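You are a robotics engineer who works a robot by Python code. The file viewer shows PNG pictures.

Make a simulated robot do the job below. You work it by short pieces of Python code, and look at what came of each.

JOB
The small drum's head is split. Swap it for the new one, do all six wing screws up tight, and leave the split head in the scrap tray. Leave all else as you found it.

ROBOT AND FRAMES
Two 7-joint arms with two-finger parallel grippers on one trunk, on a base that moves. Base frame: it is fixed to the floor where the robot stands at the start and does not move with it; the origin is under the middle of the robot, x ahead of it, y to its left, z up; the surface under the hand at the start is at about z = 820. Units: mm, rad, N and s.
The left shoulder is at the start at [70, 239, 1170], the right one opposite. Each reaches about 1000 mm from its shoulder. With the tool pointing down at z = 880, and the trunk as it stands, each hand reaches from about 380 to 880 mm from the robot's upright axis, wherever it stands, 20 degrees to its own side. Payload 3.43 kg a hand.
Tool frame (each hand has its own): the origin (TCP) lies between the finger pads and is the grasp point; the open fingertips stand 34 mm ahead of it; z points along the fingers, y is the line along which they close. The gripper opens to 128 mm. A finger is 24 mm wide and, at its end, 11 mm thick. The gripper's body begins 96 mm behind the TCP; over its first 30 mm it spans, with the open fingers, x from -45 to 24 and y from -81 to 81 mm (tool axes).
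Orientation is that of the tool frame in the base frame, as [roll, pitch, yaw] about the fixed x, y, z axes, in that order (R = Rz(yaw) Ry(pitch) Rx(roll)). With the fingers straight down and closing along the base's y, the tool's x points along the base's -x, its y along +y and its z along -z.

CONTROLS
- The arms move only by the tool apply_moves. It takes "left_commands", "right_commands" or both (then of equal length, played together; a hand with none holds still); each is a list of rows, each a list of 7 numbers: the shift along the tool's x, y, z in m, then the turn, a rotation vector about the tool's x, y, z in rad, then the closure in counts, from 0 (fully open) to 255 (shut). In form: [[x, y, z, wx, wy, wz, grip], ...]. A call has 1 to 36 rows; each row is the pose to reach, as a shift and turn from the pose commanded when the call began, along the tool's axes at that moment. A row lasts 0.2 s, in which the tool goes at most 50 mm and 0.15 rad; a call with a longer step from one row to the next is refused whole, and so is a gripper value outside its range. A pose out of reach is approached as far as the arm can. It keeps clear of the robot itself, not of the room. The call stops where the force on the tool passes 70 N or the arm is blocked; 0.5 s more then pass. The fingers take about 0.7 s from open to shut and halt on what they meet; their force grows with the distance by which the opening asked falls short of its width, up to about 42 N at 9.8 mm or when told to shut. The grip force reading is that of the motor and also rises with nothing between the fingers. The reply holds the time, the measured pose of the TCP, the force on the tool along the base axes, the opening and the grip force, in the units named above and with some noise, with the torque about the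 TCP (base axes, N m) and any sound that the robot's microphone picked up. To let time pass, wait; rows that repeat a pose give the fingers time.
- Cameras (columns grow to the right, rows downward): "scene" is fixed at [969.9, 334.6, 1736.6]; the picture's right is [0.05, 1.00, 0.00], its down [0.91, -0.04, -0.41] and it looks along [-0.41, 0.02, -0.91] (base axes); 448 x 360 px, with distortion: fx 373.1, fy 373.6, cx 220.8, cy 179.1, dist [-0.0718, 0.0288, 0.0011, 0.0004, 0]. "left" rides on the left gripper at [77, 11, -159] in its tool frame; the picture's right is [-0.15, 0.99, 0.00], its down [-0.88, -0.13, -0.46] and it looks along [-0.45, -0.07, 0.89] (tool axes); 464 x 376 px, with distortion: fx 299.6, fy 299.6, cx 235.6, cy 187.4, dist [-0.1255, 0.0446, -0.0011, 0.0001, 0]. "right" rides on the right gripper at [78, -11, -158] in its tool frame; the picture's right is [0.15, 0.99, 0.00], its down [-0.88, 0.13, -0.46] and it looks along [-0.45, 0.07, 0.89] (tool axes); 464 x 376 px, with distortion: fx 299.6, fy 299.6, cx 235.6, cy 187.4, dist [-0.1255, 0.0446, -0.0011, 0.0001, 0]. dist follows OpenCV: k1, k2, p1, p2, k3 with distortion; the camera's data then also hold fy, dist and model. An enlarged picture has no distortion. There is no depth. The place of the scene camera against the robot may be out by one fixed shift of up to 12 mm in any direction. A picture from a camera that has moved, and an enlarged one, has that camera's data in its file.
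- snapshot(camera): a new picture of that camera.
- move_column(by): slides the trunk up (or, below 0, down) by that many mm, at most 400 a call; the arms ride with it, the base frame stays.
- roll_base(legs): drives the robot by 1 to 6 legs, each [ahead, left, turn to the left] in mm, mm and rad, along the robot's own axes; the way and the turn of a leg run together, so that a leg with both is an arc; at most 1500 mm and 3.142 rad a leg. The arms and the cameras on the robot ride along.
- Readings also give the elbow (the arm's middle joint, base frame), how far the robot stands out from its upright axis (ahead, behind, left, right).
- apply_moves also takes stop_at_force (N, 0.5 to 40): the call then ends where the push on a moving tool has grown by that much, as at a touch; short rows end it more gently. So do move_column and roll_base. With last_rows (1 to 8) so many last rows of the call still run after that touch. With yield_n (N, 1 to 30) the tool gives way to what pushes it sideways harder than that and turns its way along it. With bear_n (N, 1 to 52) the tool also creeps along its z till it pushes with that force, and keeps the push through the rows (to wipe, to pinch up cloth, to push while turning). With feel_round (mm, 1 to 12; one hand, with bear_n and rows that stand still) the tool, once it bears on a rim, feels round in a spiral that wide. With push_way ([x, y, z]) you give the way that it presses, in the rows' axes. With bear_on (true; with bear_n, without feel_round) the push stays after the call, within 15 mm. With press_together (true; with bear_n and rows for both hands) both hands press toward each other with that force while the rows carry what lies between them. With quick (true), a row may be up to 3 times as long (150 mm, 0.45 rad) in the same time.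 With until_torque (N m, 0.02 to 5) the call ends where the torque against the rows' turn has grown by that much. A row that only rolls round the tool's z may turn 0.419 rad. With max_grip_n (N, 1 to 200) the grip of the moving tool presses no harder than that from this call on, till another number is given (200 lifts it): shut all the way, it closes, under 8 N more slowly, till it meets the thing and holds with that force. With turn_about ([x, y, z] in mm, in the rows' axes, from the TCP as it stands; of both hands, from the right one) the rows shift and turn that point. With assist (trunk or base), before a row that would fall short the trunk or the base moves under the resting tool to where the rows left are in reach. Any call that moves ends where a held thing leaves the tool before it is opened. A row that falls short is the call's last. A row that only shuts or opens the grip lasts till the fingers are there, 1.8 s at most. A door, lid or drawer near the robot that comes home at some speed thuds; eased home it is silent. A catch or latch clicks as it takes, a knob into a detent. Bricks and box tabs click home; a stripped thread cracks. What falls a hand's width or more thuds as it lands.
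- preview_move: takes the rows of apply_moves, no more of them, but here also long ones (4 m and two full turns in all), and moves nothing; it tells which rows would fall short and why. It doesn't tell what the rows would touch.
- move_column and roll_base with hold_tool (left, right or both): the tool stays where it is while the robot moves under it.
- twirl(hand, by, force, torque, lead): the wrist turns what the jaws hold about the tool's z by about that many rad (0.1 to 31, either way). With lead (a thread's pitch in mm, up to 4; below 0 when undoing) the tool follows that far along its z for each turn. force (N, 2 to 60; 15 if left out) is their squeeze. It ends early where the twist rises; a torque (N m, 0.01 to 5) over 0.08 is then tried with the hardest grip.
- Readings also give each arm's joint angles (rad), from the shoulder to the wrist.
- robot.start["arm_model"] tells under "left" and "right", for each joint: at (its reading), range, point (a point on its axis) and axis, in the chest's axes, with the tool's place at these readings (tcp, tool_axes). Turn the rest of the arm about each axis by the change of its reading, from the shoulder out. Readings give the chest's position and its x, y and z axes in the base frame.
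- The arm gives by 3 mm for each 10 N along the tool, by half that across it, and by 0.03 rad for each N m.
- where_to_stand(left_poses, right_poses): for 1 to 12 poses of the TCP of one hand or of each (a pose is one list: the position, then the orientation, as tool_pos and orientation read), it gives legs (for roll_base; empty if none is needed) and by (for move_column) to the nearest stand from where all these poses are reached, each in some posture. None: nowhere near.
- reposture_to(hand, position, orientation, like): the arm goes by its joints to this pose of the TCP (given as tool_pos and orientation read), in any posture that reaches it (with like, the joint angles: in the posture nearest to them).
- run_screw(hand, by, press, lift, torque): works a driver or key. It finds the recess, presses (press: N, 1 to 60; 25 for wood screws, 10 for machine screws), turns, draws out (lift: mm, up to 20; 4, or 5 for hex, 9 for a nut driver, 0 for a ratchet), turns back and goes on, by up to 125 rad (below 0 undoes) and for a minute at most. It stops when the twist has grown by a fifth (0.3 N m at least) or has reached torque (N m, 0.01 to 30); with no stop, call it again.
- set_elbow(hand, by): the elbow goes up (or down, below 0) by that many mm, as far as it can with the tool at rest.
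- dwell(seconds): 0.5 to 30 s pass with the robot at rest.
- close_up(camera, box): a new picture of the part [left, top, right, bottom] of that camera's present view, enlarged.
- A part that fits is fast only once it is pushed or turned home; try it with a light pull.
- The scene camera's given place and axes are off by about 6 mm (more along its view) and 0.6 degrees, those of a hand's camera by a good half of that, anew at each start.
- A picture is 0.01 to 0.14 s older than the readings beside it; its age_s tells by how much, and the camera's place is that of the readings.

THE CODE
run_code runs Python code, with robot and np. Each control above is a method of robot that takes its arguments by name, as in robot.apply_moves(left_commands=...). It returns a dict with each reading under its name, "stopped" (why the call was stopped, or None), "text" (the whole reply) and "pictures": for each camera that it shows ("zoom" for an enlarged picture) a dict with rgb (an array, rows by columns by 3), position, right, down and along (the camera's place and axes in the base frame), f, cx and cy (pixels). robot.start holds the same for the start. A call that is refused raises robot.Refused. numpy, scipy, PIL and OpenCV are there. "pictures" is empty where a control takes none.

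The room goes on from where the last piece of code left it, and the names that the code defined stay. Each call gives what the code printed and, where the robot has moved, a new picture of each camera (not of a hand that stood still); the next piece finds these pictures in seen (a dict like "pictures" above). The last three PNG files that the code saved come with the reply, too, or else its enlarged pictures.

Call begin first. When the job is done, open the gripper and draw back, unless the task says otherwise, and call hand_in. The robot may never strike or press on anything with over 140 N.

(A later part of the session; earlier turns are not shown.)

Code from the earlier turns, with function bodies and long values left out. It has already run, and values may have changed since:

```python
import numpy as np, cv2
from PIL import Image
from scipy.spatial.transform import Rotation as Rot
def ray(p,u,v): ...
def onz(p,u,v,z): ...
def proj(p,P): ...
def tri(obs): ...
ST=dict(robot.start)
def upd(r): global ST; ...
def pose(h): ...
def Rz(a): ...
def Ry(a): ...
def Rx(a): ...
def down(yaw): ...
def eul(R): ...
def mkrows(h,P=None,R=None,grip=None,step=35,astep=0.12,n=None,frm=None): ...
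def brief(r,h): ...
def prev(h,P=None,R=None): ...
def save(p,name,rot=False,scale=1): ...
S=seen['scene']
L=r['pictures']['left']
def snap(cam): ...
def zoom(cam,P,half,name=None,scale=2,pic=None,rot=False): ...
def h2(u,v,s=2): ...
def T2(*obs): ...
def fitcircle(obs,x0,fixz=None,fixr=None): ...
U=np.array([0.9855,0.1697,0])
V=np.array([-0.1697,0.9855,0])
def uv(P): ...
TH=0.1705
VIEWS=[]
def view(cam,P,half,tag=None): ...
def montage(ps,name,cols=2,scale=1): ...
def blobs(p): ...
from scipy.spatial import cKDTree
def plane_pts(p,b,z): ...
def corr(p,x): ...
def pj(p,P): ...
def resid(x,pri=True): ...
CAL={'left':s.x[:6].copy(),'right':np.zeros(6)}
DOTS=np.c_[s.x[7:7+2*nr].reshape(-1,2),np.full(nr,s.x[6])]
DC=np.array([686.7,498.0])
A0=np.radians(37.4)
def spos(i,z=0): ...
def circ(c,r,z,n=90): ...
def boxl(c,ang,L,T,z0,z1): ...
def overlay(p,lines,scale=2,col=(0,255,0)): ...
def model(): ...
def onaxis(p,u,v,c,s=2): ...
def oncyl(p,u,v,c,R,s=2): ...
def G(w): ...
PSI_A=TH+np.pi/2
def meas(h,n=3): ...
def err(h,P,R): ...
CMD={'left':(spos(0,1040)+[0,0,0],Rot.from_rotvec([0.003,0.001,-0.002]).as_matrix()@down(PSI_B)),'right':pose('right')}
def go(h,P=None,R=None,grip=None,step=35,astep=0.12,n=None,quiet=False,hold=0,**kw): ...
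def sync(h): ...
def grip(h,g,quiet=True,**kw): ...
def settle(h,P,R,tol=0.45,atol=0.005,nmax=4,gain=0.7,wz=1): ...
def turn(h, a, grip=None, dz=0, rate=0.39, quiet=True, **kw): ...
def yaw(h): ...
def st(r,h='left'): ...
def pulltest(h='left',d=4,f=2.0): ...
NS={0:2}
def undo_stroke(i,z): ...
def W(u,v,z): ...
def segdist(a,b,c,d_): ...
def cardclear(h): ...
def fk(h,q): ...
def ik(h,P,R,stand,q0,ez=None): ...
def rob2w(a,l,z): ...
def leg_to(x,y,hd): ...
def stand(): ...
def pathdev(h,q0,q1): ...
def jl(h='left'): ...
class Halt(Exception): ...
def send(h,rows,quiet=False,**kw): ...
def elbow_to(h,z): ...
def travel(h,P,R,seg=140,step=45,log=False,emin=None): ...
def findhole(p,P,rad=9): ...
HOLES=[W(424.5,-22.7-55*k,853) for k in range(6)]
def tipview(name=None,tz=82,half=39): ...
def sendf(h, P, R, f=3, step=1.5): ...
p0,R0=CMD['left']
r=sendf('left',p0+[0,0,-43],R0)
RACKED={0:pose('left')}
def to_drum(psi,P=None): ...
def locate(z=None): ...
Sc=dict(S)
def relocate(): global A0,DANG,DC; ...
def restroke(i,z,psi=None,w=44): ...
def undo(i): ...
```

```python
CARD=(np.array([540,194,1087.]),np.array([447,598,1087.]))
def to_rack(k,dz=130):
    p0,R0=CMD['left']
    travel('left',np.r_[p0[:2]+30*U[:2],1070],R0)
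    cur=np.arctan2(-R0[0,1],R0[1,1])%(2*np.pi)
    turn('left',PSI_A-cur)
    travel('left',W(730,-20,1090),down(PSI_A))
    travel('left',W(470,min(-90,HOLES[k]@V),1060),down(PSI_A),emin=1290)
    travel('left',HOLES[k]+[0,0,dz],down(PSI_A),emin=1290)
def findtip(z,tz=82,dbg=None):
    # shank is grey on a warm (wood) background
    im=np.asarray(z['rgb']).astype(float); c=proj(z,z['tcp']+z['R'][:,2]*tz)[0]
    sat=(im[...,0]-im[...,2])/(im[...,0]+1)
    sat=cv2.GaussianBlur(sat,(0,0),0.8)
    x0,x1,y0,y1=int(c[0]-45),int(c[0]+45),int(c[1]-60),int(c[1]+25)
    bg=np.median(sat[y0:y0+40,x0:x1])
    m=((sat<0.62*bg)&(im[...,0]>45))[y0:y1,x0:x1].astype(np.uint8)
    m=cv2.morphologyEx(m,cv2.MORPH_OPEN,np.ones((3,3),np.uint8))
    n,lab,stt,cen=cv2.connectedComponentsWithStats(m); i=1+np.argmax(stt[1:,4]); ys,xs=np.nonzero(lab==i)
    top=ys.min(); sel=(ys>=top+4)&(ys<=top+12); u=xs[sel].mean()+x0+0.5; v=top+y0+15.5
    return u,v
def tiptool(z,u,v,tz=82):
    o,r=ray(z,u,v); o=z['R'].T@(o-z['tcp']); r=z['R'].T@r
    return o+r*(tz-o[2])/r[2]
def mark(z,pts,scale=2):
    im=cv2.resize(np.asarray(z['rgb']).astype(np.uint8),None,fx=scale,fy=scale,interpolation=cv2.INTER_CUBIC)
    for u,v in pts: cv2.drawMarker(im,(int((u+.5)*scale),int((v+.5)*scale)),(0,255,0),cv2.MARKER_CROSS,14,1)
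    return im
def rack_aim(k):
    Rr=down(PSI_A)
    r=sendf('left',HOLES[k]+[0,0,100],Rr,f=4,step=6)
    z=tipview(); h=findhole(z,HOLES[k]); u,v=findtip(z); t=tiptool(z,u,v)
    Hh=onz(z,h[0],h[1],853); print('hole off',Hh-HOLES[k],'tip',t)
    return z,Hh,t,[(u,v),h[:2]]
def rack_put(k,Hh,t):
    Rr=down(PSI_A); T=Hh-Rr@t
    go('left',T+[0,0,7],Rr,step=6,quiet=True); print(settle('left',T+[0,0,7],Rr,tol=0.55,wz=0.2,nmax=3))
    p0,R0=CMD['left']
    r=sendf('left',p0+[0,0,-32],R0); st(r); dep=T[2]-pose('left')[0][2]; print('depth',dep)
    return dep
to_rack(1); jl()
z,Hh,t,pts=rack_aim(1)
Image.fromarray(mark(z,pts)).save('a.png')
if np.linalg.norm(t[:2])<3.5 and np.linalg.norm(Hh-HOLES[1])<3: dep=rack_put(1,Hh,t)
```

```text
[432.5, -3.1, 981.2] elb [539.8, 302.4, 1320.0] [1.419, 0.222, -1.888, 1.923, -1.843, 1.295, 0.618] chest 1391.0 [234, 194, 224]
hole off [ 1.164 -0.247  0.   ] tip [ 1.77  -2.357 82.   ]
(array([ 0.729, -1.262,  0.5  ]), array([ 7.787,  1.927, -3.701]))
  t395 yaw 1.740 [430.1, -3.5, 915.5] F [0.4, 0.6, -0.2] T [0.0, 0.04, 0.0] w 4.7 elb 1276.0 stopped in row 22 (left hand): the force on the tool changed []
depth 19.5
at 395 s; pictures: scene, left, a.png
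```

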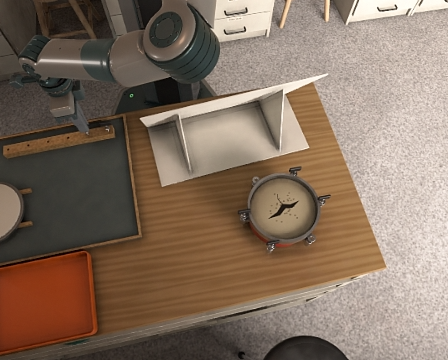

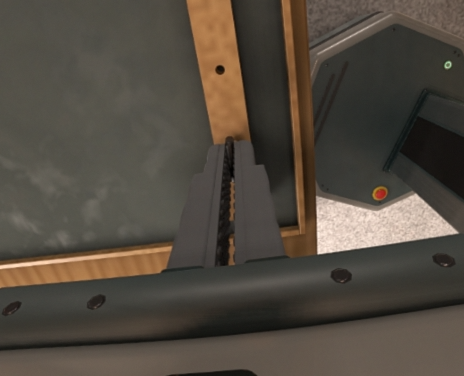

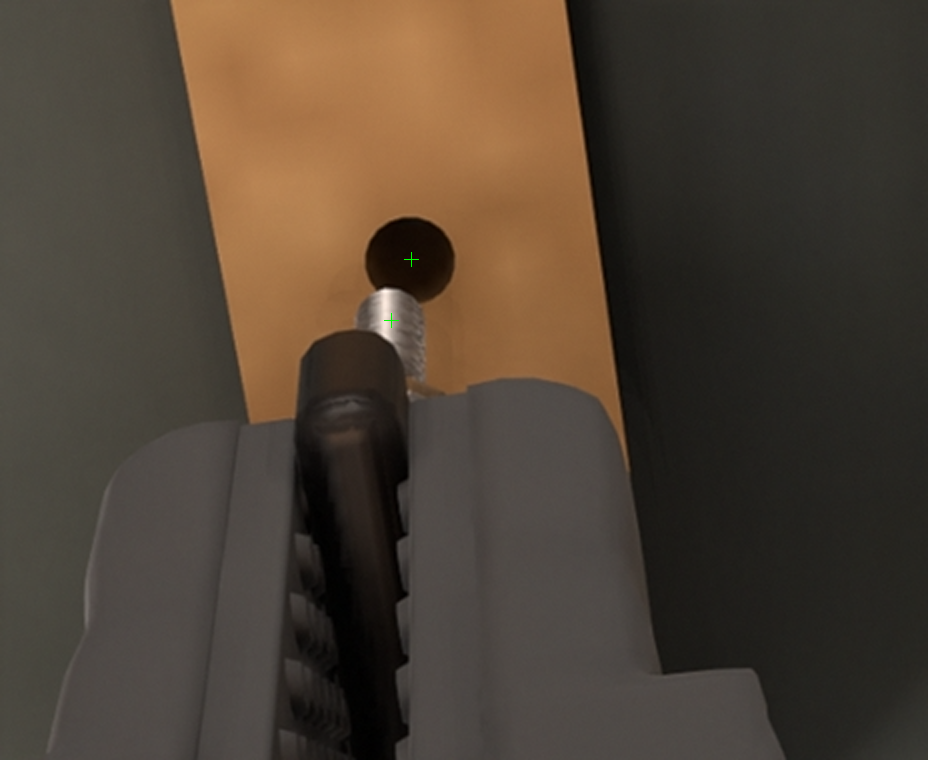

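```python
def camR(p):
    C=np.stack([p['right'],p['down'],p['along']],1); u_,s_,vt=np.linalg.svd(C); return u_@vt
ms=[(Rot.from_euler('xyz',v['ctr']['ori']).as_matrix(),v['ctr']) for v in VIEWS]
MOFF=np.array([R.T@(p['position']-p['tcp']) for R,p in ms]); print(np.median(MOFF,0),MOFF.std(0))
MR=Rot.from_matrix([R.T@camR(p) for R,p in ms]).mean().as_matrix(); MOFF=np.median(MOFF,0)
def tipview(name=None,tz=82,half=39,wait=True):
    if wait: upd(robot.dwell(seconds=0.5))
    p,R=pose('left'); raw=zoom('left',p+R[:,2]*tz,half)
    R=camR(raw)@MR.T; p=raw['position']-R@MOFF
    z=corr(raw,CAL['left']); z['tcp']=p; z['R']=R
    if name: save(z,name,scale=2)
    return z
def release_rack(k):
    RACKED[k]=pose('left'); grip('left',G(30))
    go('left',HOLES[k]+[0,0,140],down(PSI_A),step=20,quiet=True)
release_rack(1)
to_drum(TH+np.pi,np.r_[DC,1060]); relocate()
undo(1)
zt=tipview('a.png')
```

```text
[  78.189   11.812 -158.249] [1.215 1.241 0.638]
drum [685.599 498.19 ] 0.0018 20
[674.1, 594.0, 1000.4] elb [370.6, 700.6, 1349.4] [1.342, 1.274, -1.689, 1.433, -1.592, 1.225, -0.97] chest 1390.2 [292, 224, 220]
(array([-0.599, -0.97 ,  0.3  ]), array([-1.087,  0.412,  1.462]))
  t416 yaw 1.745 [672.3, 592.3, 949.7] F [0.3, -0.2, 0.3] T [0.01, 0.02, 0.04] w 4.7 elb 1331.3  []
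[672.3, 592.3, 949.7] elb [381.0, 685.2, 1331.3] [1.251, 1.229, -1.7, 1.375, -1.595, 1.127, -0.977] chest 1390.3 [268, 193, 218]
  t417 yaw 1.831 [672.7, 591.0, 949.9] F [-2.9, -0.7, -0.4] T [0.02, 0.0, -0.28] w 4.7 elb 1332.1  []
  t418 yaw 2.245 [672.7, 591.6, 949.5] F [-0.8, 1.8, -0.6] T [0.02, 0.02, -0.03] w 4.7 elb 1329.3  []
  t420 yaw 4.885 [673.0, 594.0, 949.6] F [-0.3, 3.0, 0.8] T [0.03, 0.08, -0.02] w 4.7 elb 1334.0  []
2  t431 yaw 4.878 [674.1, 591.7, 948.8] F [0.7, -2.1, 0.3] T [0.0, -0.05, -0.03] w 4.6 elb 1328.2  []
3  t438 yaw 4.884 [673.4, 594.2, 949.2] F [0.7, -0.3, 0.4] T [0.01, -0.01, -0.02] w 4.7 elb 1326.7  []
4  t446 yaw 4.888 [671.8, 594.7, 950.3] F [-1.2, 4.1, 1.0] T [0.01, -0.02, -0.04] w 4.6 elb 1323.9  []
5  t454 yaw 4.884 [671.5, 593.8, 951.0] F [-1.2, 3.1, -0.6] T [0.26, 0.07, -0.02] w 4.6 elb 1324.1  []
6  t463 yaw 4.890 [672.5, 593.2, 951.7] F [-0.9, 4.8, 0.3] T [0.1, 0.03, 0.0] w 4.6 elb 1325.0  []
7  t472 yaw 4.884 [671.8, 595.5, 951.6] F [-1.4, 5.4, 1.7] T [-0.03, 0.03, -0.08] w 4.7 elb 1317.8  []
8  t482 yaw 4.890 [672.2, 594.4, 951.5] F [-1.6, 2.5, 0.7] T [0.11, 0.08, 0.0] w 4.5 elb 1320.6  []
9  t493 yaw 4.882 [674.2, 593.3, 952.1] F [-0.4, 2.0, 0.0] T [0.09, 0.0, 0.0] w 4.6 elb 1315.1  []
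  t499 yaw 4.886 [673.8, 593.2, 1003.3] F [0.6, 0.8, 0.8] T [0.0, -0.02, 0.0] w 4.6 elb 1333.7  []
at 499 s; pictures: scene, left, a.png
```

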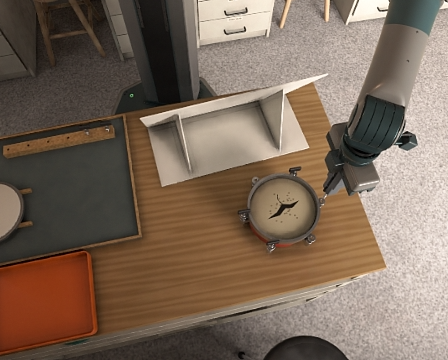

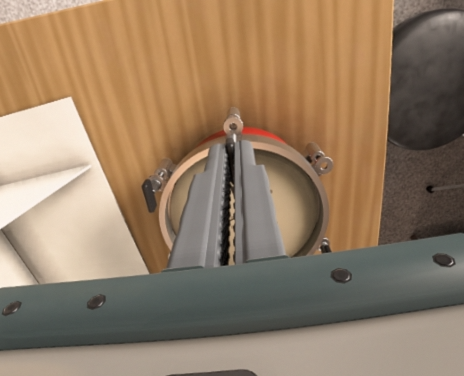

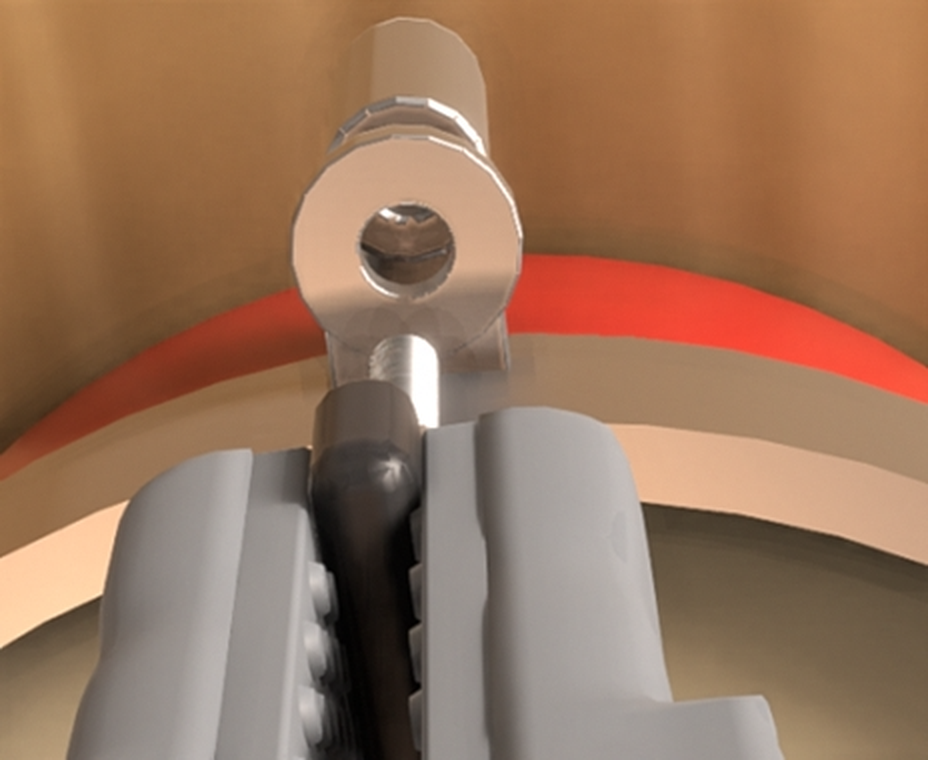

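```python
def campose(h='left'):
    raw=snap(h); R=camR(raw)@MR.T; return raw['position']-R@MOFF,R
p0,R0=CMD['left']
travel('left',np.r_[DC+[0,20],1030],R0)
p0,R0=CMD['left']; rng=np.random.default_rng(0); out=[]
for k in range(10):
    P=p0+rng.uniform(-4,4,3)
    go('left',P,R0,quiet=True)
    a=pose('left')[0]-P; wa=Rot.from_matrix(pose('left')[1]@R0.T).as_rotvec()*1000
    c,Rc=campose(); wc=Rot.from_matrix(Rc@R0.T).as_rotvec()*1000
    pz=corr(zoom('left',np.r_[DC,897]+[30,0,0],60),CAL['left']); b=blobs(pz); q=plane_pts(pz,b,897.1)
    if k==0: qref=q
    d,ix=cKDTree(qref).query(q); sh=np.median((q-qref[ix])[d<3],0)
    print(a,wa,'| cam',c-P,wc,'| dots',sh,(d<3).sum()); out.append(np.r_[a,c-P,sh])
print(np.mean(out,0),np.std(out,0))
```

```text
[-1.294  1.552 -0.328] [-8.153 -0.469 -8.258] | cam [-1.606 -0.83  -0.566] [-7.763 -0.983 -8.988] | dots [0. 0.] 12
[-1.731  2.904 -1.002] [-8.153 -0.469 -8.258] | cam [-1.509  0.824 -0.443] [-6.494  0.667 -9.063] | dots [-0.214  0.894] 11
[-2.252  1.374 -0.949] [-8.153 -0.469 -8.258] | cam [-1.149 -0.594 -0.747] [-5.791  1.433 -9.041] | dots [0.482 0.336] 10
[-1.479  1.784 -0.922] [-8.506  1.5   -8.248] | cam [-0.663 -0.419 -0.303] [-8.549  1.931 -7.834] | dots [ 0.929 -0.285] 10
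[-1.458  1.542 -2.137] [ -8.153  -0.46  -10.258] | cam [-0.972  0.575 -0.285] [ -6.399   0.245 -10.383] | dots [0.312 1.047] 11
[-2.104  2.205 -1.232] [-5.2    0.063 -9.257] | cam [-0.55  -0.216 -0.802] [-7.386  0.441 -9.111] | dots [0.698 0.922] 10
[-1.296  1.629 -1.027] [ -8.153  -0.46  -10.258] | cam [-1.588  0.002 -0.943] [-5.525  0.211 -8.9  ] | dots [0.135 1.091] 11
[-1.793  1.545 -0.778] [-6.184 -0.113 -9.257] | cam [-0.367  0.253 -0.162] [-9.723 -0.118 -9.298] | dots [1.189 0.725] 11
[-0.622  1.341 -0.778] [-6.184 -0.113 -9.257] | cam [ 0.486 -0.82  -1.876] [-7.003 -0.947 -8.682] | dots [2.087 0.195] 11
[-2.545  1.126 -1.404] [-6.184 -0.113 -9.257] | cam [-0.828 -0.355 -0.944] [-7.754 -0.207 -9.607] | dots [0.71  0.569] 11
[-1.657  1.7   -1.056 -0.875 -0.158 -0.707  0.633  0.549] [0.526 0.485 0.452 0.616 0.537 0.471 0.634 0.447]
at 509 s; pictures: scene, left, 553_zoom.png, 557_zoom.png, 561_zoom.png
```

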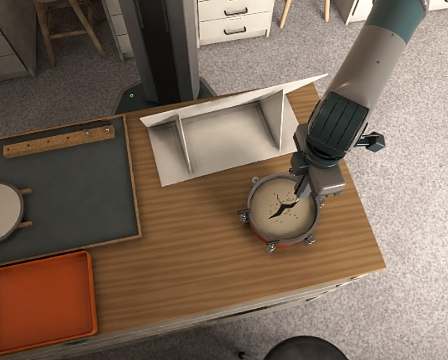

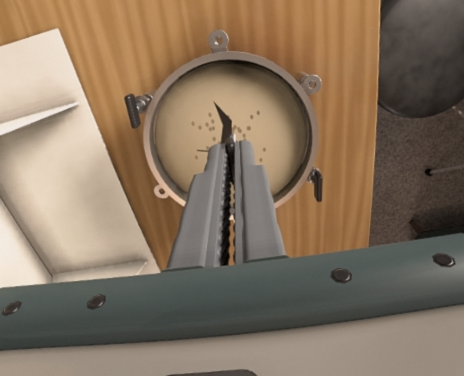

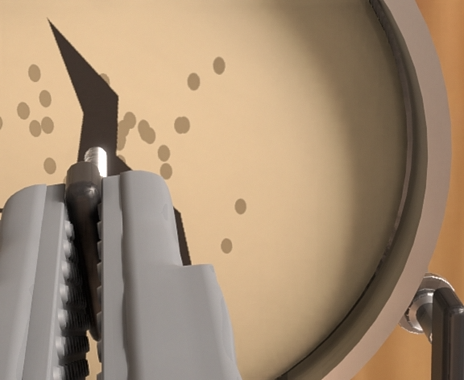

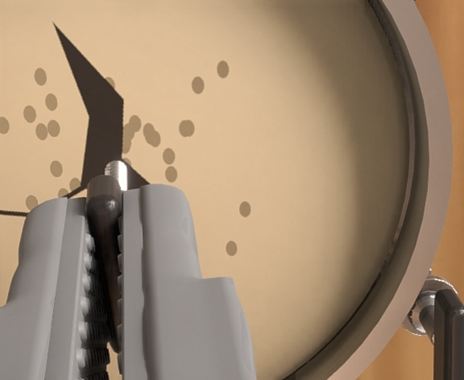

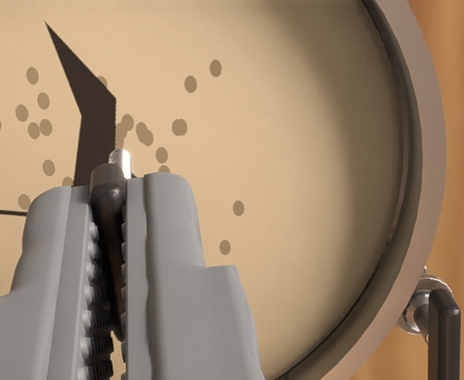

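```python
def filt(h,g=0.3):
    p0,R0=CMD[h]; p,R=pose(h)
    CMD[h]=(p0+g*(p-p0),Rot.from_rotvec(g*Rot.from_matrix(R@R0.T).as_rotvec()).as_matrix()@R0)
_send1=send
def send(h,rows,quiet=False,**kw):
    r=_send1(h,rows,quiet,**kw)
    if np.linalg.norm(r[h+'_contact_force'])<2.5: filt(h)
    return r
def settle(h,P,R,**kw):
    go(h,P,R,quiet=True,n=1); return err(h,np.array(P,float),R)
def tipview(name=None,tz=82,half=39):
    # the picture is tied to my (steady) record of the commanded pose
    p,R=CMD['left']; raw=zoom('left',p+R[:,2]*tz,half)
    q=dict(raw); q['position']=p+R@MOFF; C=R@MR; q['right'],q['down'],q['along']=C.T
    z=corr(q,CAL['left']); z['tcp']=p; z['R']=R
    if name: save(z,name,scale=2)
    return z
def rack_put(k,Hh,t):
    Rr=CMD['left'][1]; T=Hh-Rr@t
    sendf('left',T+[0,0,7],Rr,f=4,step=4)
    r=sendf('left',T+[0,0,-25],Rr); st(r); dep=T[2]-pose('left')[0][2]; print('depth',dep)
    return dep
def rack_it(k):
    to_rack(k); jl()
    z,Hh,t,pts=rack_aim(k)
    Image.fromarray(mark(z,pts)).save('a.png')
    if not(np.linalg.norm(t[:2])<3.5 and np.linalg.norm(Hh-HOLES[k])<4): raise Halt('aim')
    dep=rack_put(k,Hh,t)
    if dep<16: raise Halt('not in')
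    release_rack(k)
rack_it(2)
to_drum(TH+np.pi,np.r_[DC,1060]); relocate()
undo(4)
zt=tipview('b.png')
```

```text
[440.2, -60.6, 982.1] elb [533.4, 251.7, 1323.9] [1.438, 0.098, -1.885, 1.761, -1.775, 1.278, 0.574] chest 1388.0 [237, 210, 274]
hole off [-0.238  0.719  0.   ] tip [ 0.423  0.279 82.   ]
  t532 yaw 1.740 [440.5, -58.6, 913.7] F [0.0, 1.0, 0.7] T [-0.01, 0.01, -0.02] w 4.6 elb 1282.8 stopped in row 22 (left hand): the force on the tool changed []
depth 21.299999999999955
drum [686.949 497.539] 0.0083 20
[699.4, 401.1, 999.3] elb [457.6, 608.8, 1359.7] [1.45, 0.983, -1.841, 1.524, -1.625, 1.197, -0.569] chest 1401.8 [273, 235, 202]
(array([0.64 , 0.858, 0.9  ]), array([1.682, 1.925, 3.013]))
  t551 yaw 1.754 [700.8, 401.7, 949.0] F [-0.8, -1.9, 0.0] T [-0.06, 0.0, 0.03] w 4.7 elb 1334.3  []
[700.8, 401.7, 949.0] elb [464.7, 602.2, 1334.3] [1.363, 0.948, -1.845, 1.459, -1.655, 1.115, -0.581] chest 1401.8 [248, 204, 203]
  t552 yaw 1.842 [700.7, 402.8, 949.7] F [1.2, -1.9, -0.5] T [-0.04, 0.0, -0.31] w 4.7 elb 1334.7  []
  t553 yaw 2.251 [700.6, 403.0, 949.8] F [1.3, -1.3, -0.2] T [0.0, 0.01, -0.01] w 4.7 elb 1331.4  []
  t555 yaw 4.886 [700.0, 404.5, 949.5] F [-3.3, -2.1, 0.3] T [-0.08, 0.08, 0.0] w 4.7 elb 1324.8  []
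2  t562 yaw 4.891 [699.4, 402.3, 949.8] F [0.4, -2.9, -0.4] T [-0.05, -0.01, -0.05] w 4.7 elb 1328.6  []
3  t570 yaw 4.894 [699.5, 403.5, 950.5] F [-1.9, 2.4, 1.4] T [0.03, 0.0, 0.0] w 4.8 elb 1326.7  []
4  t577 yaw 4.883 [699.6, 401.7, 951.3] F [1.0, -1.9, 2.3] T [-0.04, 0.01, -0.03] w 4.6 elb 1330.7  []
5  t584 yaw 4.890 [699.8, 401.4, 951.8] F [1.3, -3.5, -0.6] T [0.05, 0.03, -0.05] w 4.9 elb 1325.7  []
6  t591 yaw 4.885 [699.3, 401.9, 952.3] F [0.1, -2.0, 0.0] T [-0.03, 0.01, -0.03] w 4.6 elb 1326.7  []
7  t598 yaw 4.884 [699.7, 401.3, 952.5] F [0.8, -4.7, 0.3] T [-0.04, -0.02, -0.02] w 4.5 elb 1329.9  []
8  t607 yaw 4.889 [701.0, 402.6, 953.8] F [1.0, -2.9, 0.9] T [-0.2, -0.12, 0.04] w 4.8 elb 1328.4  []
  t613 yaw 4.890 [700.2, 404.0, 1006.2] F [0.3, -1.4, 0.2] T [-0.02, 0.01, -0.03] w 4.8 elb 1355.5  []
at 613 s; pictures: scene, left, a.png, b.png
```

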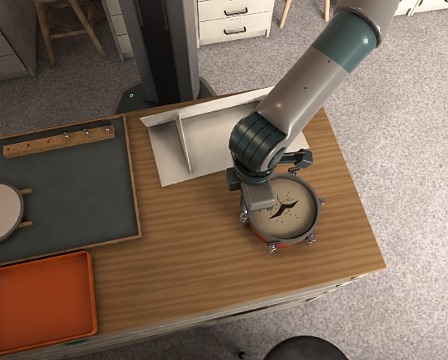

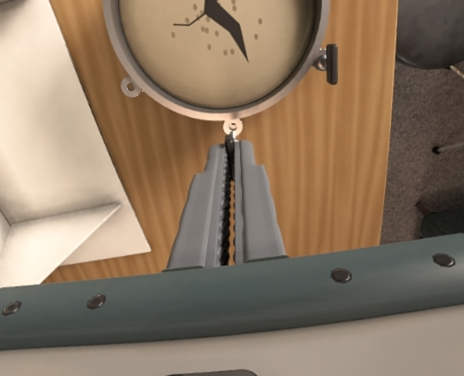

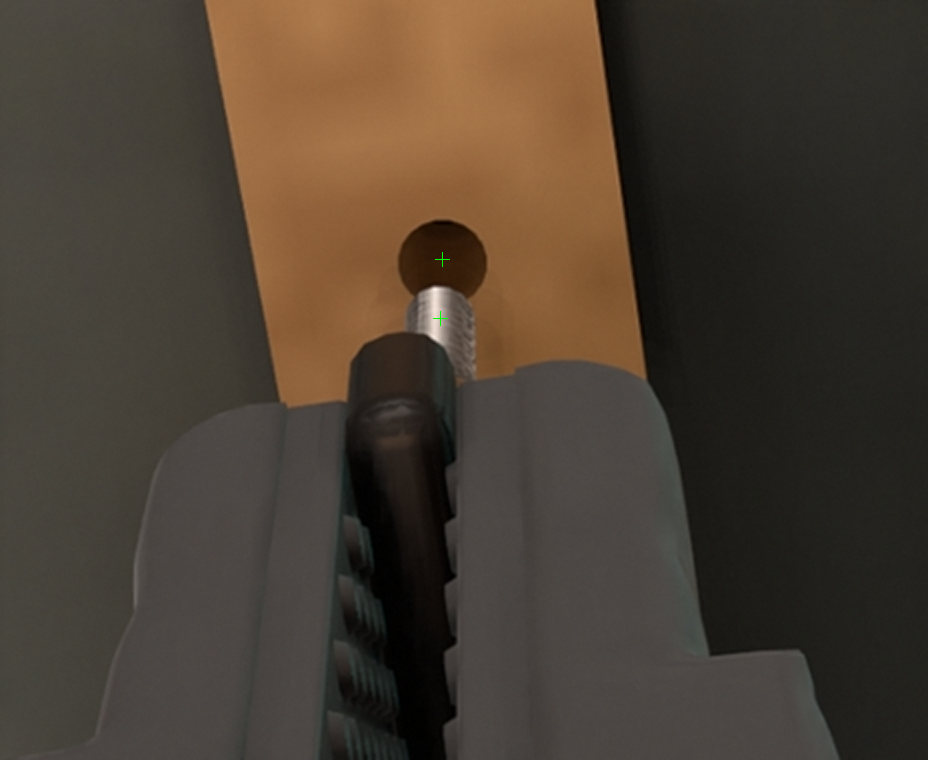

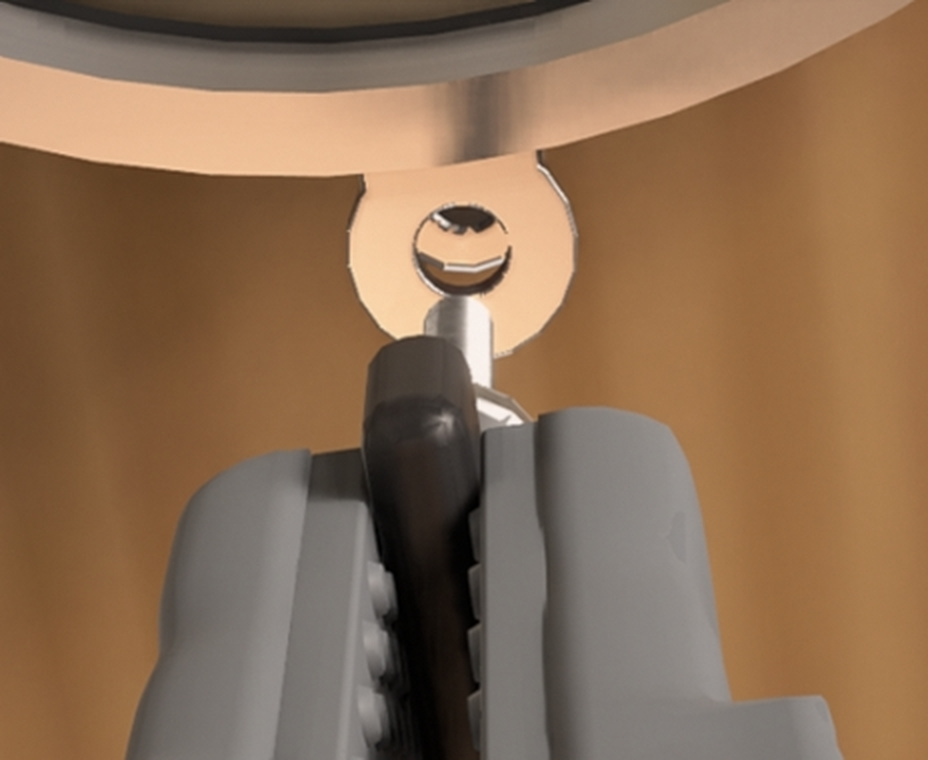

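```python
def rack_it(k):
    to_rack(k); jl()
    z,Hh,t,pts=rack_aim(k)
    Image.fromarray(mark(z,pts)).save('a.png')
    if not(np.linalg.norm(t[:2])<4.5 and np.linalg.norm(Hh-HOLES[k])<4): raise Halt('aim')
    dep=rack_put(k,Hh,t)
    if dep<16: raise Halt('not in')
    release_rack(k)
rack_it(3)
to_drum(TH+np.pi,np.r_[DC,1060]); relocate()
undo(2)
zt=tipview('b.png')
```

```text
[450.9, -113.3, 983.9] elb [513.4, 210.6, 1304.9] [1.337, 0.0, -1.799, 1.557, -1.812, 1.34, 0.471] chest 1410.0 [219, 210, 320]
hole off [-1.644 -0.272  0.   ] tip [ 3.597  0.579 82.   ]
  t633 yaw 1.742 [447.6, -110.7, 919.1] F [0.3, 0.1, 0.3] T [0.0, 0.0, 0.02] w 4.8 elb 1265.6 stopped in row 19 (left hand): the force on the tool changed []
depth 15.899999999999977
Traceback (most recent call last):
  File "code49", line 10, in <module>
    rack_it(3)
    ~~~~~~~^^^
  File "code49", line 8, in rack_it
    if dep<16: raise Halt('not in')
               ^^^^^^^^^^^^^^^^^^^^
Halt: not in
at 633 s; pictures: scene, left, a.png
```

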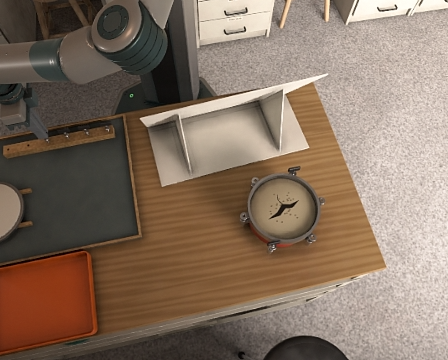

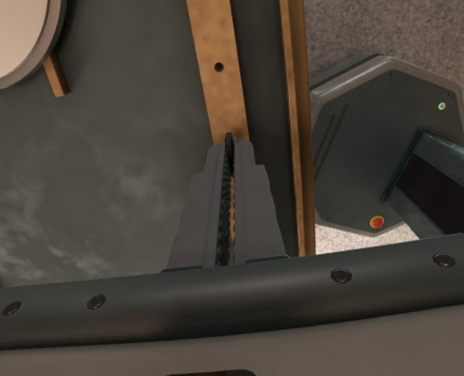

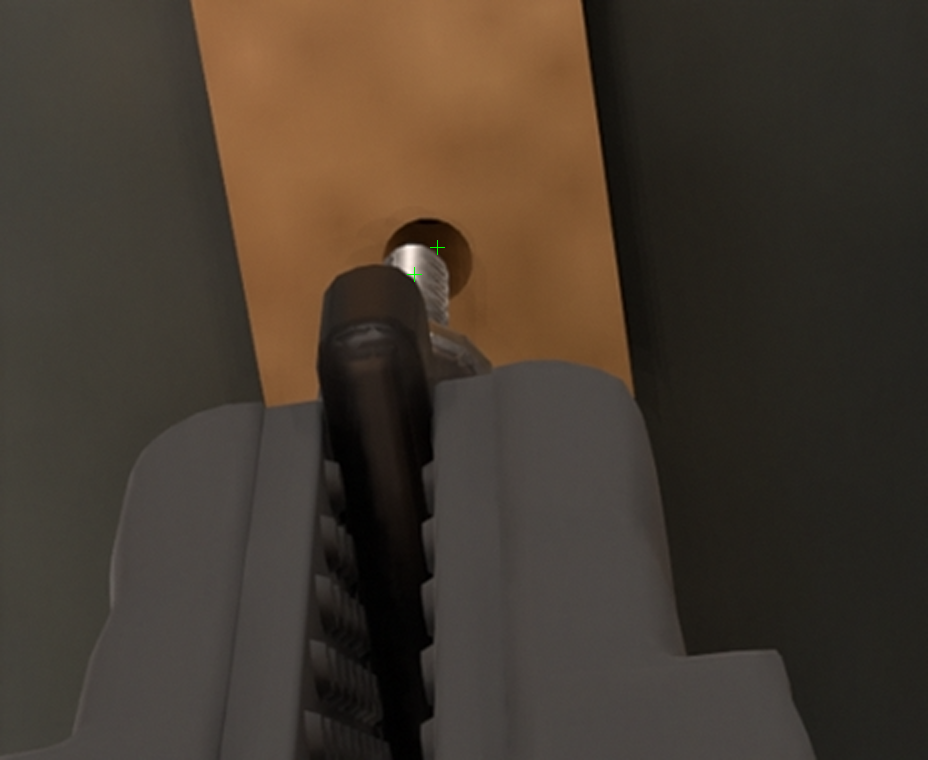

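```python
def rack_aim(k):
    Rr=down(PSI_A)
    r=sendf('left',HOLES[k]+[0,0,114],Rr,f=4,step=6)
    z=tipview(); h=findhole(z,HOLES[k]); u,v=findtip(z); t=tiptool(z,u,v)
    Hh=onz(z,h[0],h[1],853); print('hole off',Hh-HOLES[k],'area',h[2],'tip',t)
    return z,Hh,t,[(u,v),h[:2]]
release_rack(3)
zs=zoom('scene',HOLES[2]+[-14,-2,20],55,'a.png')
to_drum(TH+np.pi,np.r_[DC,1060]); relocate()
undo(2)
zt=tipview('b.png')
```

```text
drum [686.741 497.59 ] 0.0305 20
[597.1, 531.9, 1000.9] elb [349.6, 712.4, 1382.5] [1.4, 1.339, -1.852, 1.78, -1.716, 1.14, -0.635] chest 1413.4 [331, 198, 131]
(array([-0.511, -0.258, -0.4  ]), array([-0.119,  0.581,  0.829]))
  t654 yaw 1.773 [596.6, 530.9, 949.4] F [-2.3, -0.2, -0.5] T [0.03, 0.04, 0.0] w 4.5 elb 1371.6  []
[596.6, 530.9, 949.4] elb [363.6, 696.8, 1371.6] [1.353, 1.278, -1.941, 1.705, -1.733, 1.009, -0.627] chest 1415.9 [313, 162, 131]
  t654 yaw 1.861 [596.8, 530.6, 949.6] F [0.2, -2.4, -0.4] T [0.02, -0.02, -0.3] w 4.5 elb 1369.9  []
  t656 yaw 2.273 [597.5, 531.5, 950.3] F [0.5, -0.3, 0.0] T [0.05, -0.02, -0.01] w 4.5 elb 1365.8  []
  t658 yaw 4.912 [597.4, 532.4, 949.8] F [-3.1, 1.7, 0.5] T [0.01, 0.06, -0.04] w 4.5 elb 1362.8  []
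2  t666 yaw 4.915 [596.6, 532.0, 950.5] F [-2.0, 0.7, 0.7] T [0.0, 0.03, -0.05] w 4.8 elb 1362.1  []
3  t673 yaw 4.912 [597.7, 532.6, 951.3] F [-2.4, 1.5, 0.3] T [0.01, -0.01, -0.05] w 4.7 elb 1361.2  []
4  t680 yaw 4.909 [596.4, 532.8, 951.6] F [-0.5, 2.7, 0.0] T [-0.05, -0.05, -0.05] w 4.8 elb 1359.3  []
5  t687 yaw 4.908 [595.7, 532.2, 950.8] F [-2.5, -0.2, 0.2] T [0.02, -0.01, -0.03] w 4.7 elb 1364.2  []
6  t694 yaw 4.907 [598.0, 532.4, 951.3] F [-1.1, 0.8, 0.2] T [0.03, 0.01, -0.05] w 4.6 elb 1361.9  []
7  t701 yaw 4.916 [595.3, 532.5, 951.5] F [-3.0, 2.7, 0.5] T [0.01, 0.0, -0.03] w 4.5 elb 1357.3  []
8  t710 yaw 4.911 [597.3, 531.4, 951.9] F [-2.3, 1.5, 1.1] T [0.07, 0.14, -0.02] w 4.8 elb 1362.2  []
  t716 yaw 4.913 [598.7, 532.4, 1004.6] F [0.3, -0.6, -0.7] T [0.0, -0.01, -0.01] w 4.8 elb 1377.7  []
at 716 s; pictures: scene, left, a.png, b.png
```

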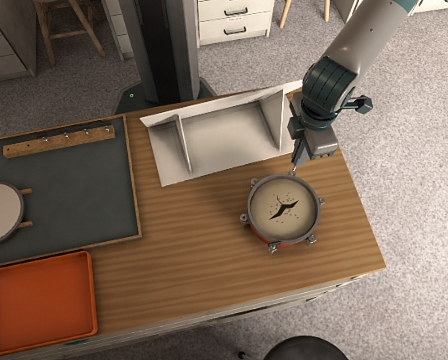

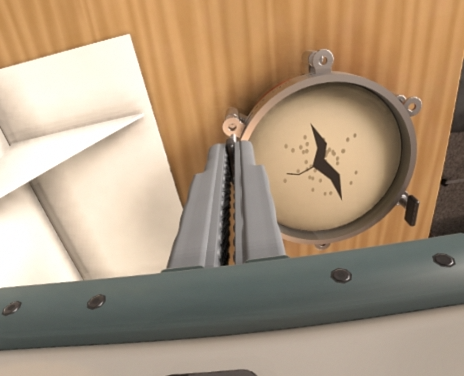

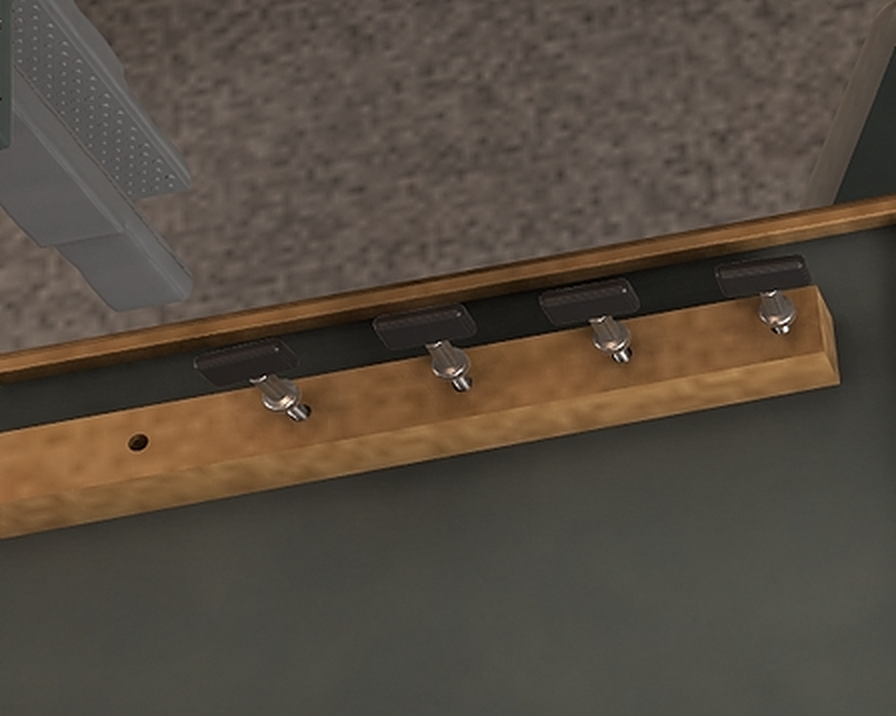

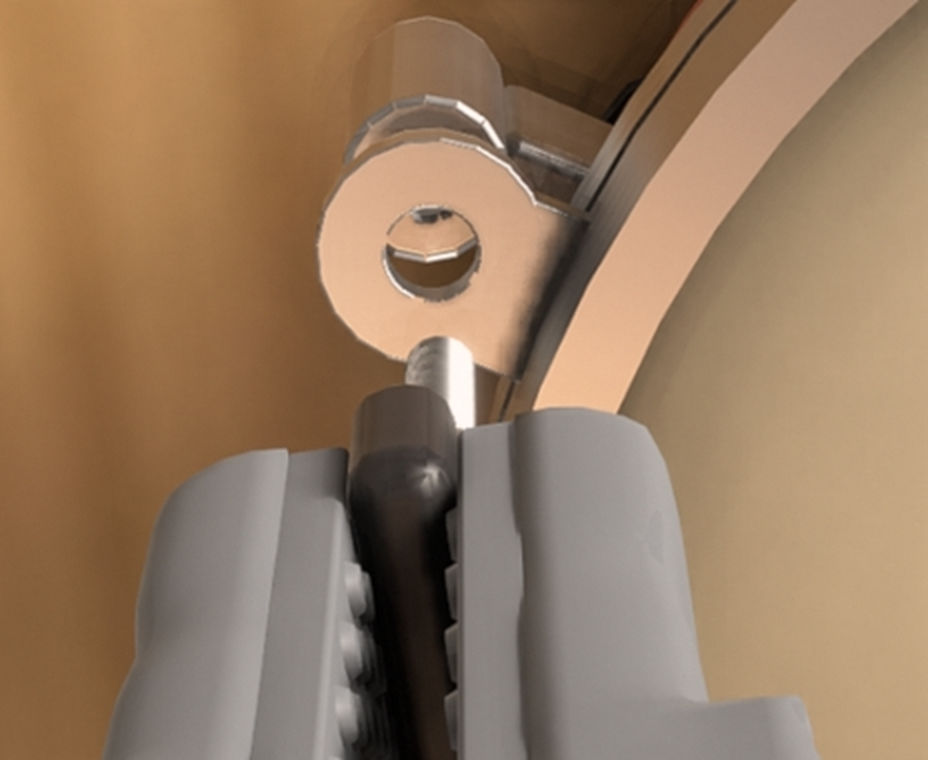

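```python
rack_it(4)
to_drum(TH+np.pi,np.r_[DC,1060]); relocate()
pv=corr(view('left',np.r_[DC,905],140),CAL['left'])
def model():
    ls=[circ(DC,86,910),circ(DC,79.5,910)]
    for i in range(6): ls+=[circ(spos(i),3.75,895.5,20)]
    return ls+boxl(spos(5),TH+DANG+np.pi/2,30,6,915,927)
Image.fromarray(overlay(pv,model())).save('b.png')
undo(5)
zt=tipview('c.png')
```

```text
[459.3, -166.4, 984.0] elb [487.8, 166.7, 1295.0] [1.283, -0.12, -1.749, 1.332, -1.826, 1.368, 0.363] chest 1421.2 [216, 216, 369]
hole off [-1.901  1.173  0.   ] area 33.5532778725071 tip [ 0.3   0.31 82.  ]
  t738 yaw 1.740 [457.5, -165.9, 913.4] F [-0.2, 0.7, 0.9] T [0.04, -0.02, 0.01] w 4.8 elb 1258.3 stopped in row 22 (left hand): the force on the tool changed []
depth 21.600000000000023
drum [687.653 498.095] 0.0434 17
[777.4, 465.3, 998.9] elb [480.6, 572.7, 1364.7] [1.395, 0.887, -1.817, 1.091, -1.494, 1.176, -0.892] chest 1422.8 [279, 261, 292]
(array([ 0.384, -0.284,  0.5  ]), array([ 1.103, -0.366,  0.919]))
  t761 yaw 1.789 [777.8, 464.7, 949.9] F [0.0, 0.6, 1.1] T [0.04, 0.01, 0.08] w 4.7 elb 1335.0  []
[777.8, 464.7, 949.9] elb [482.5, 560.3, 1335.0] [1.307, 0.838, -1.806, 0.998, -1.485, 1.11, -0.93] chest 1422.8 [249, 229, 292]
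  t762 yaw 1.876 [778.1, 465.2, 950.0] F [-1.0, 0.3, 0.1] T [-0.01, -0.06, -0.29] w 4.7 elb 1335.0  []
  t763 yaw 2.287 [778.3, 464.6, 950.9] F [-0.7, 2.6, 1.0] T [0.0, -0.04, -0.05] w 4.7 elb 1335.9  []
  t765 yaw 4.930 [778.1, 466.8, 949.9] F [-0.3, 2.5, 1.3] T [0.03, -0.02, -0.01] w 4.7 elb 1346.2  []
2  t772 yaw 4.921 [777.9, 465.4, 949.8] F [2.3, -1.4, 0.3] T [0.0, -0.05, -0.05] w 4.7 elb 1346.1  []
3  t780 yaw 4.918 [777.3, 465.5, 950.5] F [1.7, 0.2, 1.0] T [0.23, 0.02, -0.06] w 4.6 elb 1346.1  []
4  t787 yaw 4.931 [776.6, 464.3, 950.9] F [3.2, 0.3, 1.2] T [0.05, -0.02, -0.05] w 4.9 elb 1346.1  []
5  t794 yaw 4.930 [777.9, 466.0, 951.2] F [2.8, 0.1, 0.3] T [0.04, -0.03, -0.02] w 4.8 elb 1349.2  []
6  t801 yaw 4.924 [776.8, 464.4, 951.3] F [0.9, -1.2, 0.0] T [-0.07, 0.01, -0.05] w 4.7 elb 1346.9  []
7  t808 yaw 4.924 [778.5, 464.9, 952.4] F [0.8, -1.4, 0.1] T [0.0, -0.01, -0.03] w 4.9 elb 1345.6  []
8  t817 yaw 4.924 [778.1, 466.0, 952.3] F [1.3, -1.6, -0.7] T [-0.06, -0.1, 0.01] w 4.8 elb 1347.5  []
  t823 yaw 4.922 [777.7, 463.4, 1005.2] F [-0.1, 0.6, -0.1] T [0.02, -0.01, 0.0] w 4.8 elb 1375.8  []
at 823 s; pictures: scene, left, a.png, b.png, c.png
```

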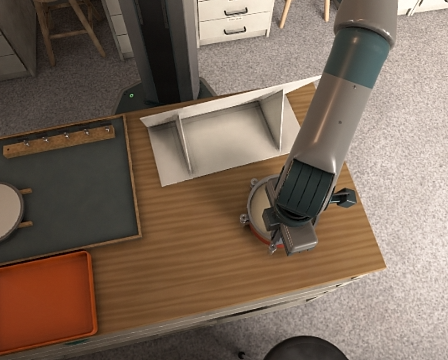

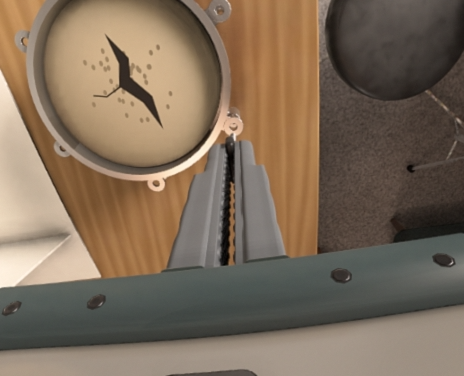

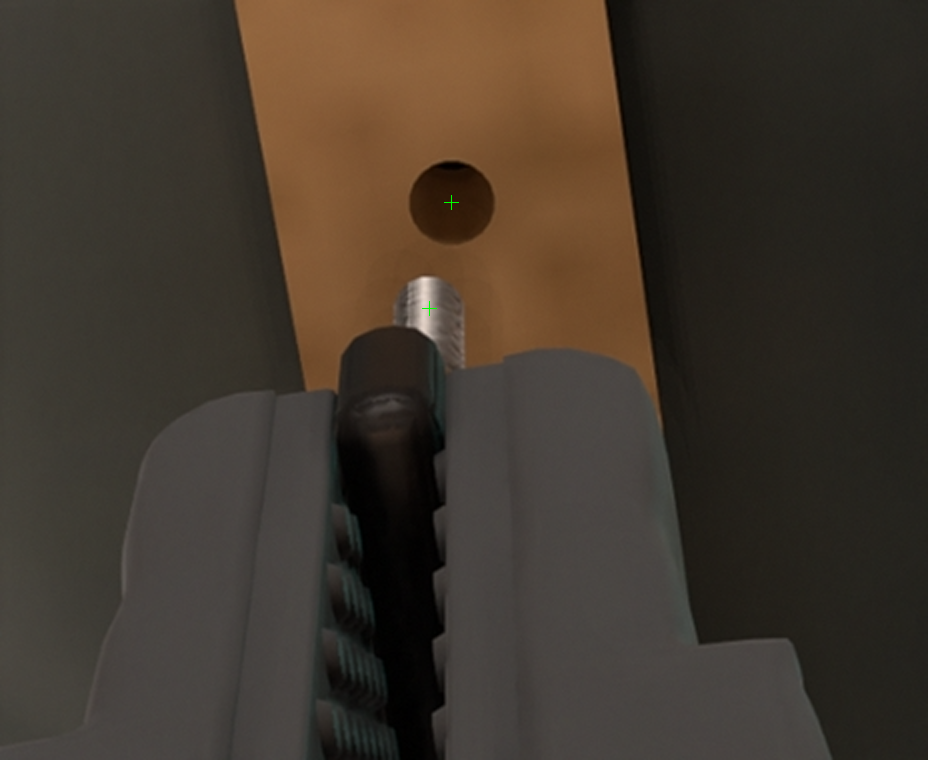

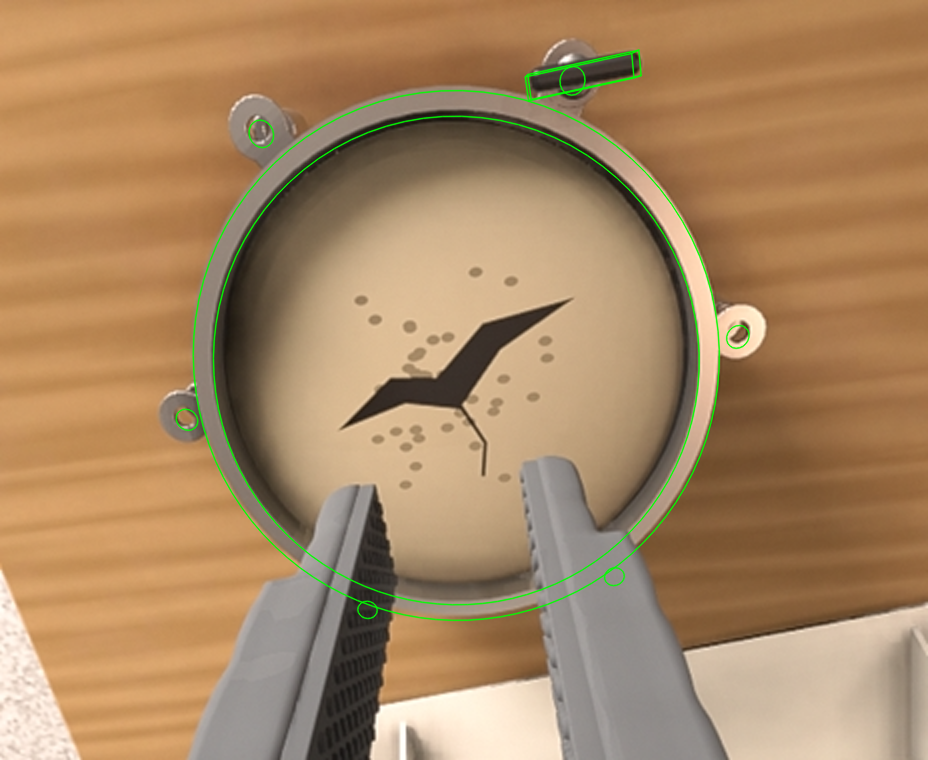

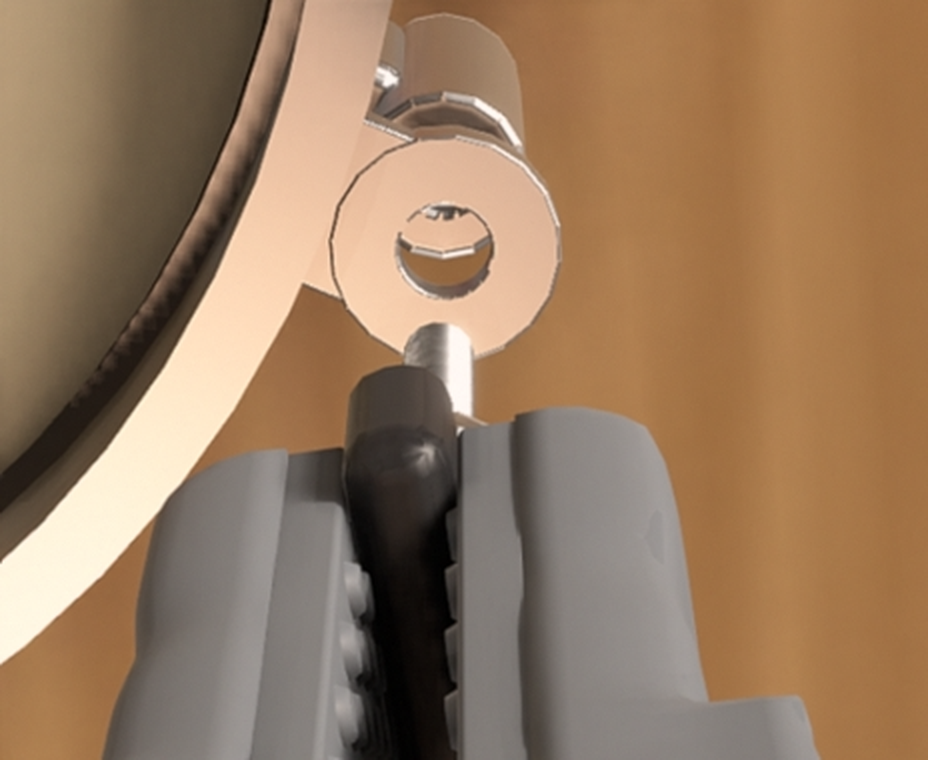

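```python
def trunk_to(z):
    d=z-ST['chest position'][2]
    if abs(d)>10:
        r=upd(robot.move_column(by=float(d))); sync('left'); sync('right')
        if r['stopped']: raise Halt(r['stopped'])
p0,R0=CMD['left']; travel('left',p0+[0,0,110],R0)
trunk_to(1375); jl()
rack_it(5)
zs=zoom('scene',HOLES[2]+[-14,-2,20],70,'b.png')
to_drum(TH+np.pi,np.r_[DC,1060]); relocate()
grip('left',0)
pv=corr(view('left',np.r_[DC,905],140),CAL['left'])
Image.fromarray(overlay(pv,model()[:8])).save('c.png')
```

```text
[776.8, 464.5, 1067.5] elb [472.0, 597.5, 1383.6] [1.63, 0.948, -1.895, 1.222, -1.443, 1.321, 2.293] chest 1376.7 [296, 291, 291]
[468.0, -221.4, 984.4] elb [468.3, 110.8, 1310.7] [1.393, -0.264, -1.815, 1.126, -1.648, 1.316, 0.281] chest 1387.7 [249, 249, 421]
hole off [-1.351 -0.756  0.   ] area 33.207876482643066 tip [ 1.276  0.275 82.   ]
  t846 yaw 1.740 [467.9, -220.4, 913.4] F [0.4, 0.0, 1.4] T [0.07, -0.03, 0.0] w 4.8 elb 1265.0 stopped in row 22 (left hand): the force on the tool changed []
depth 21.600000000000023
drum [686.8   496.344] 0.04 20
at 862 s; pictures: scene, right, left, a.png, b.png, c.png
```

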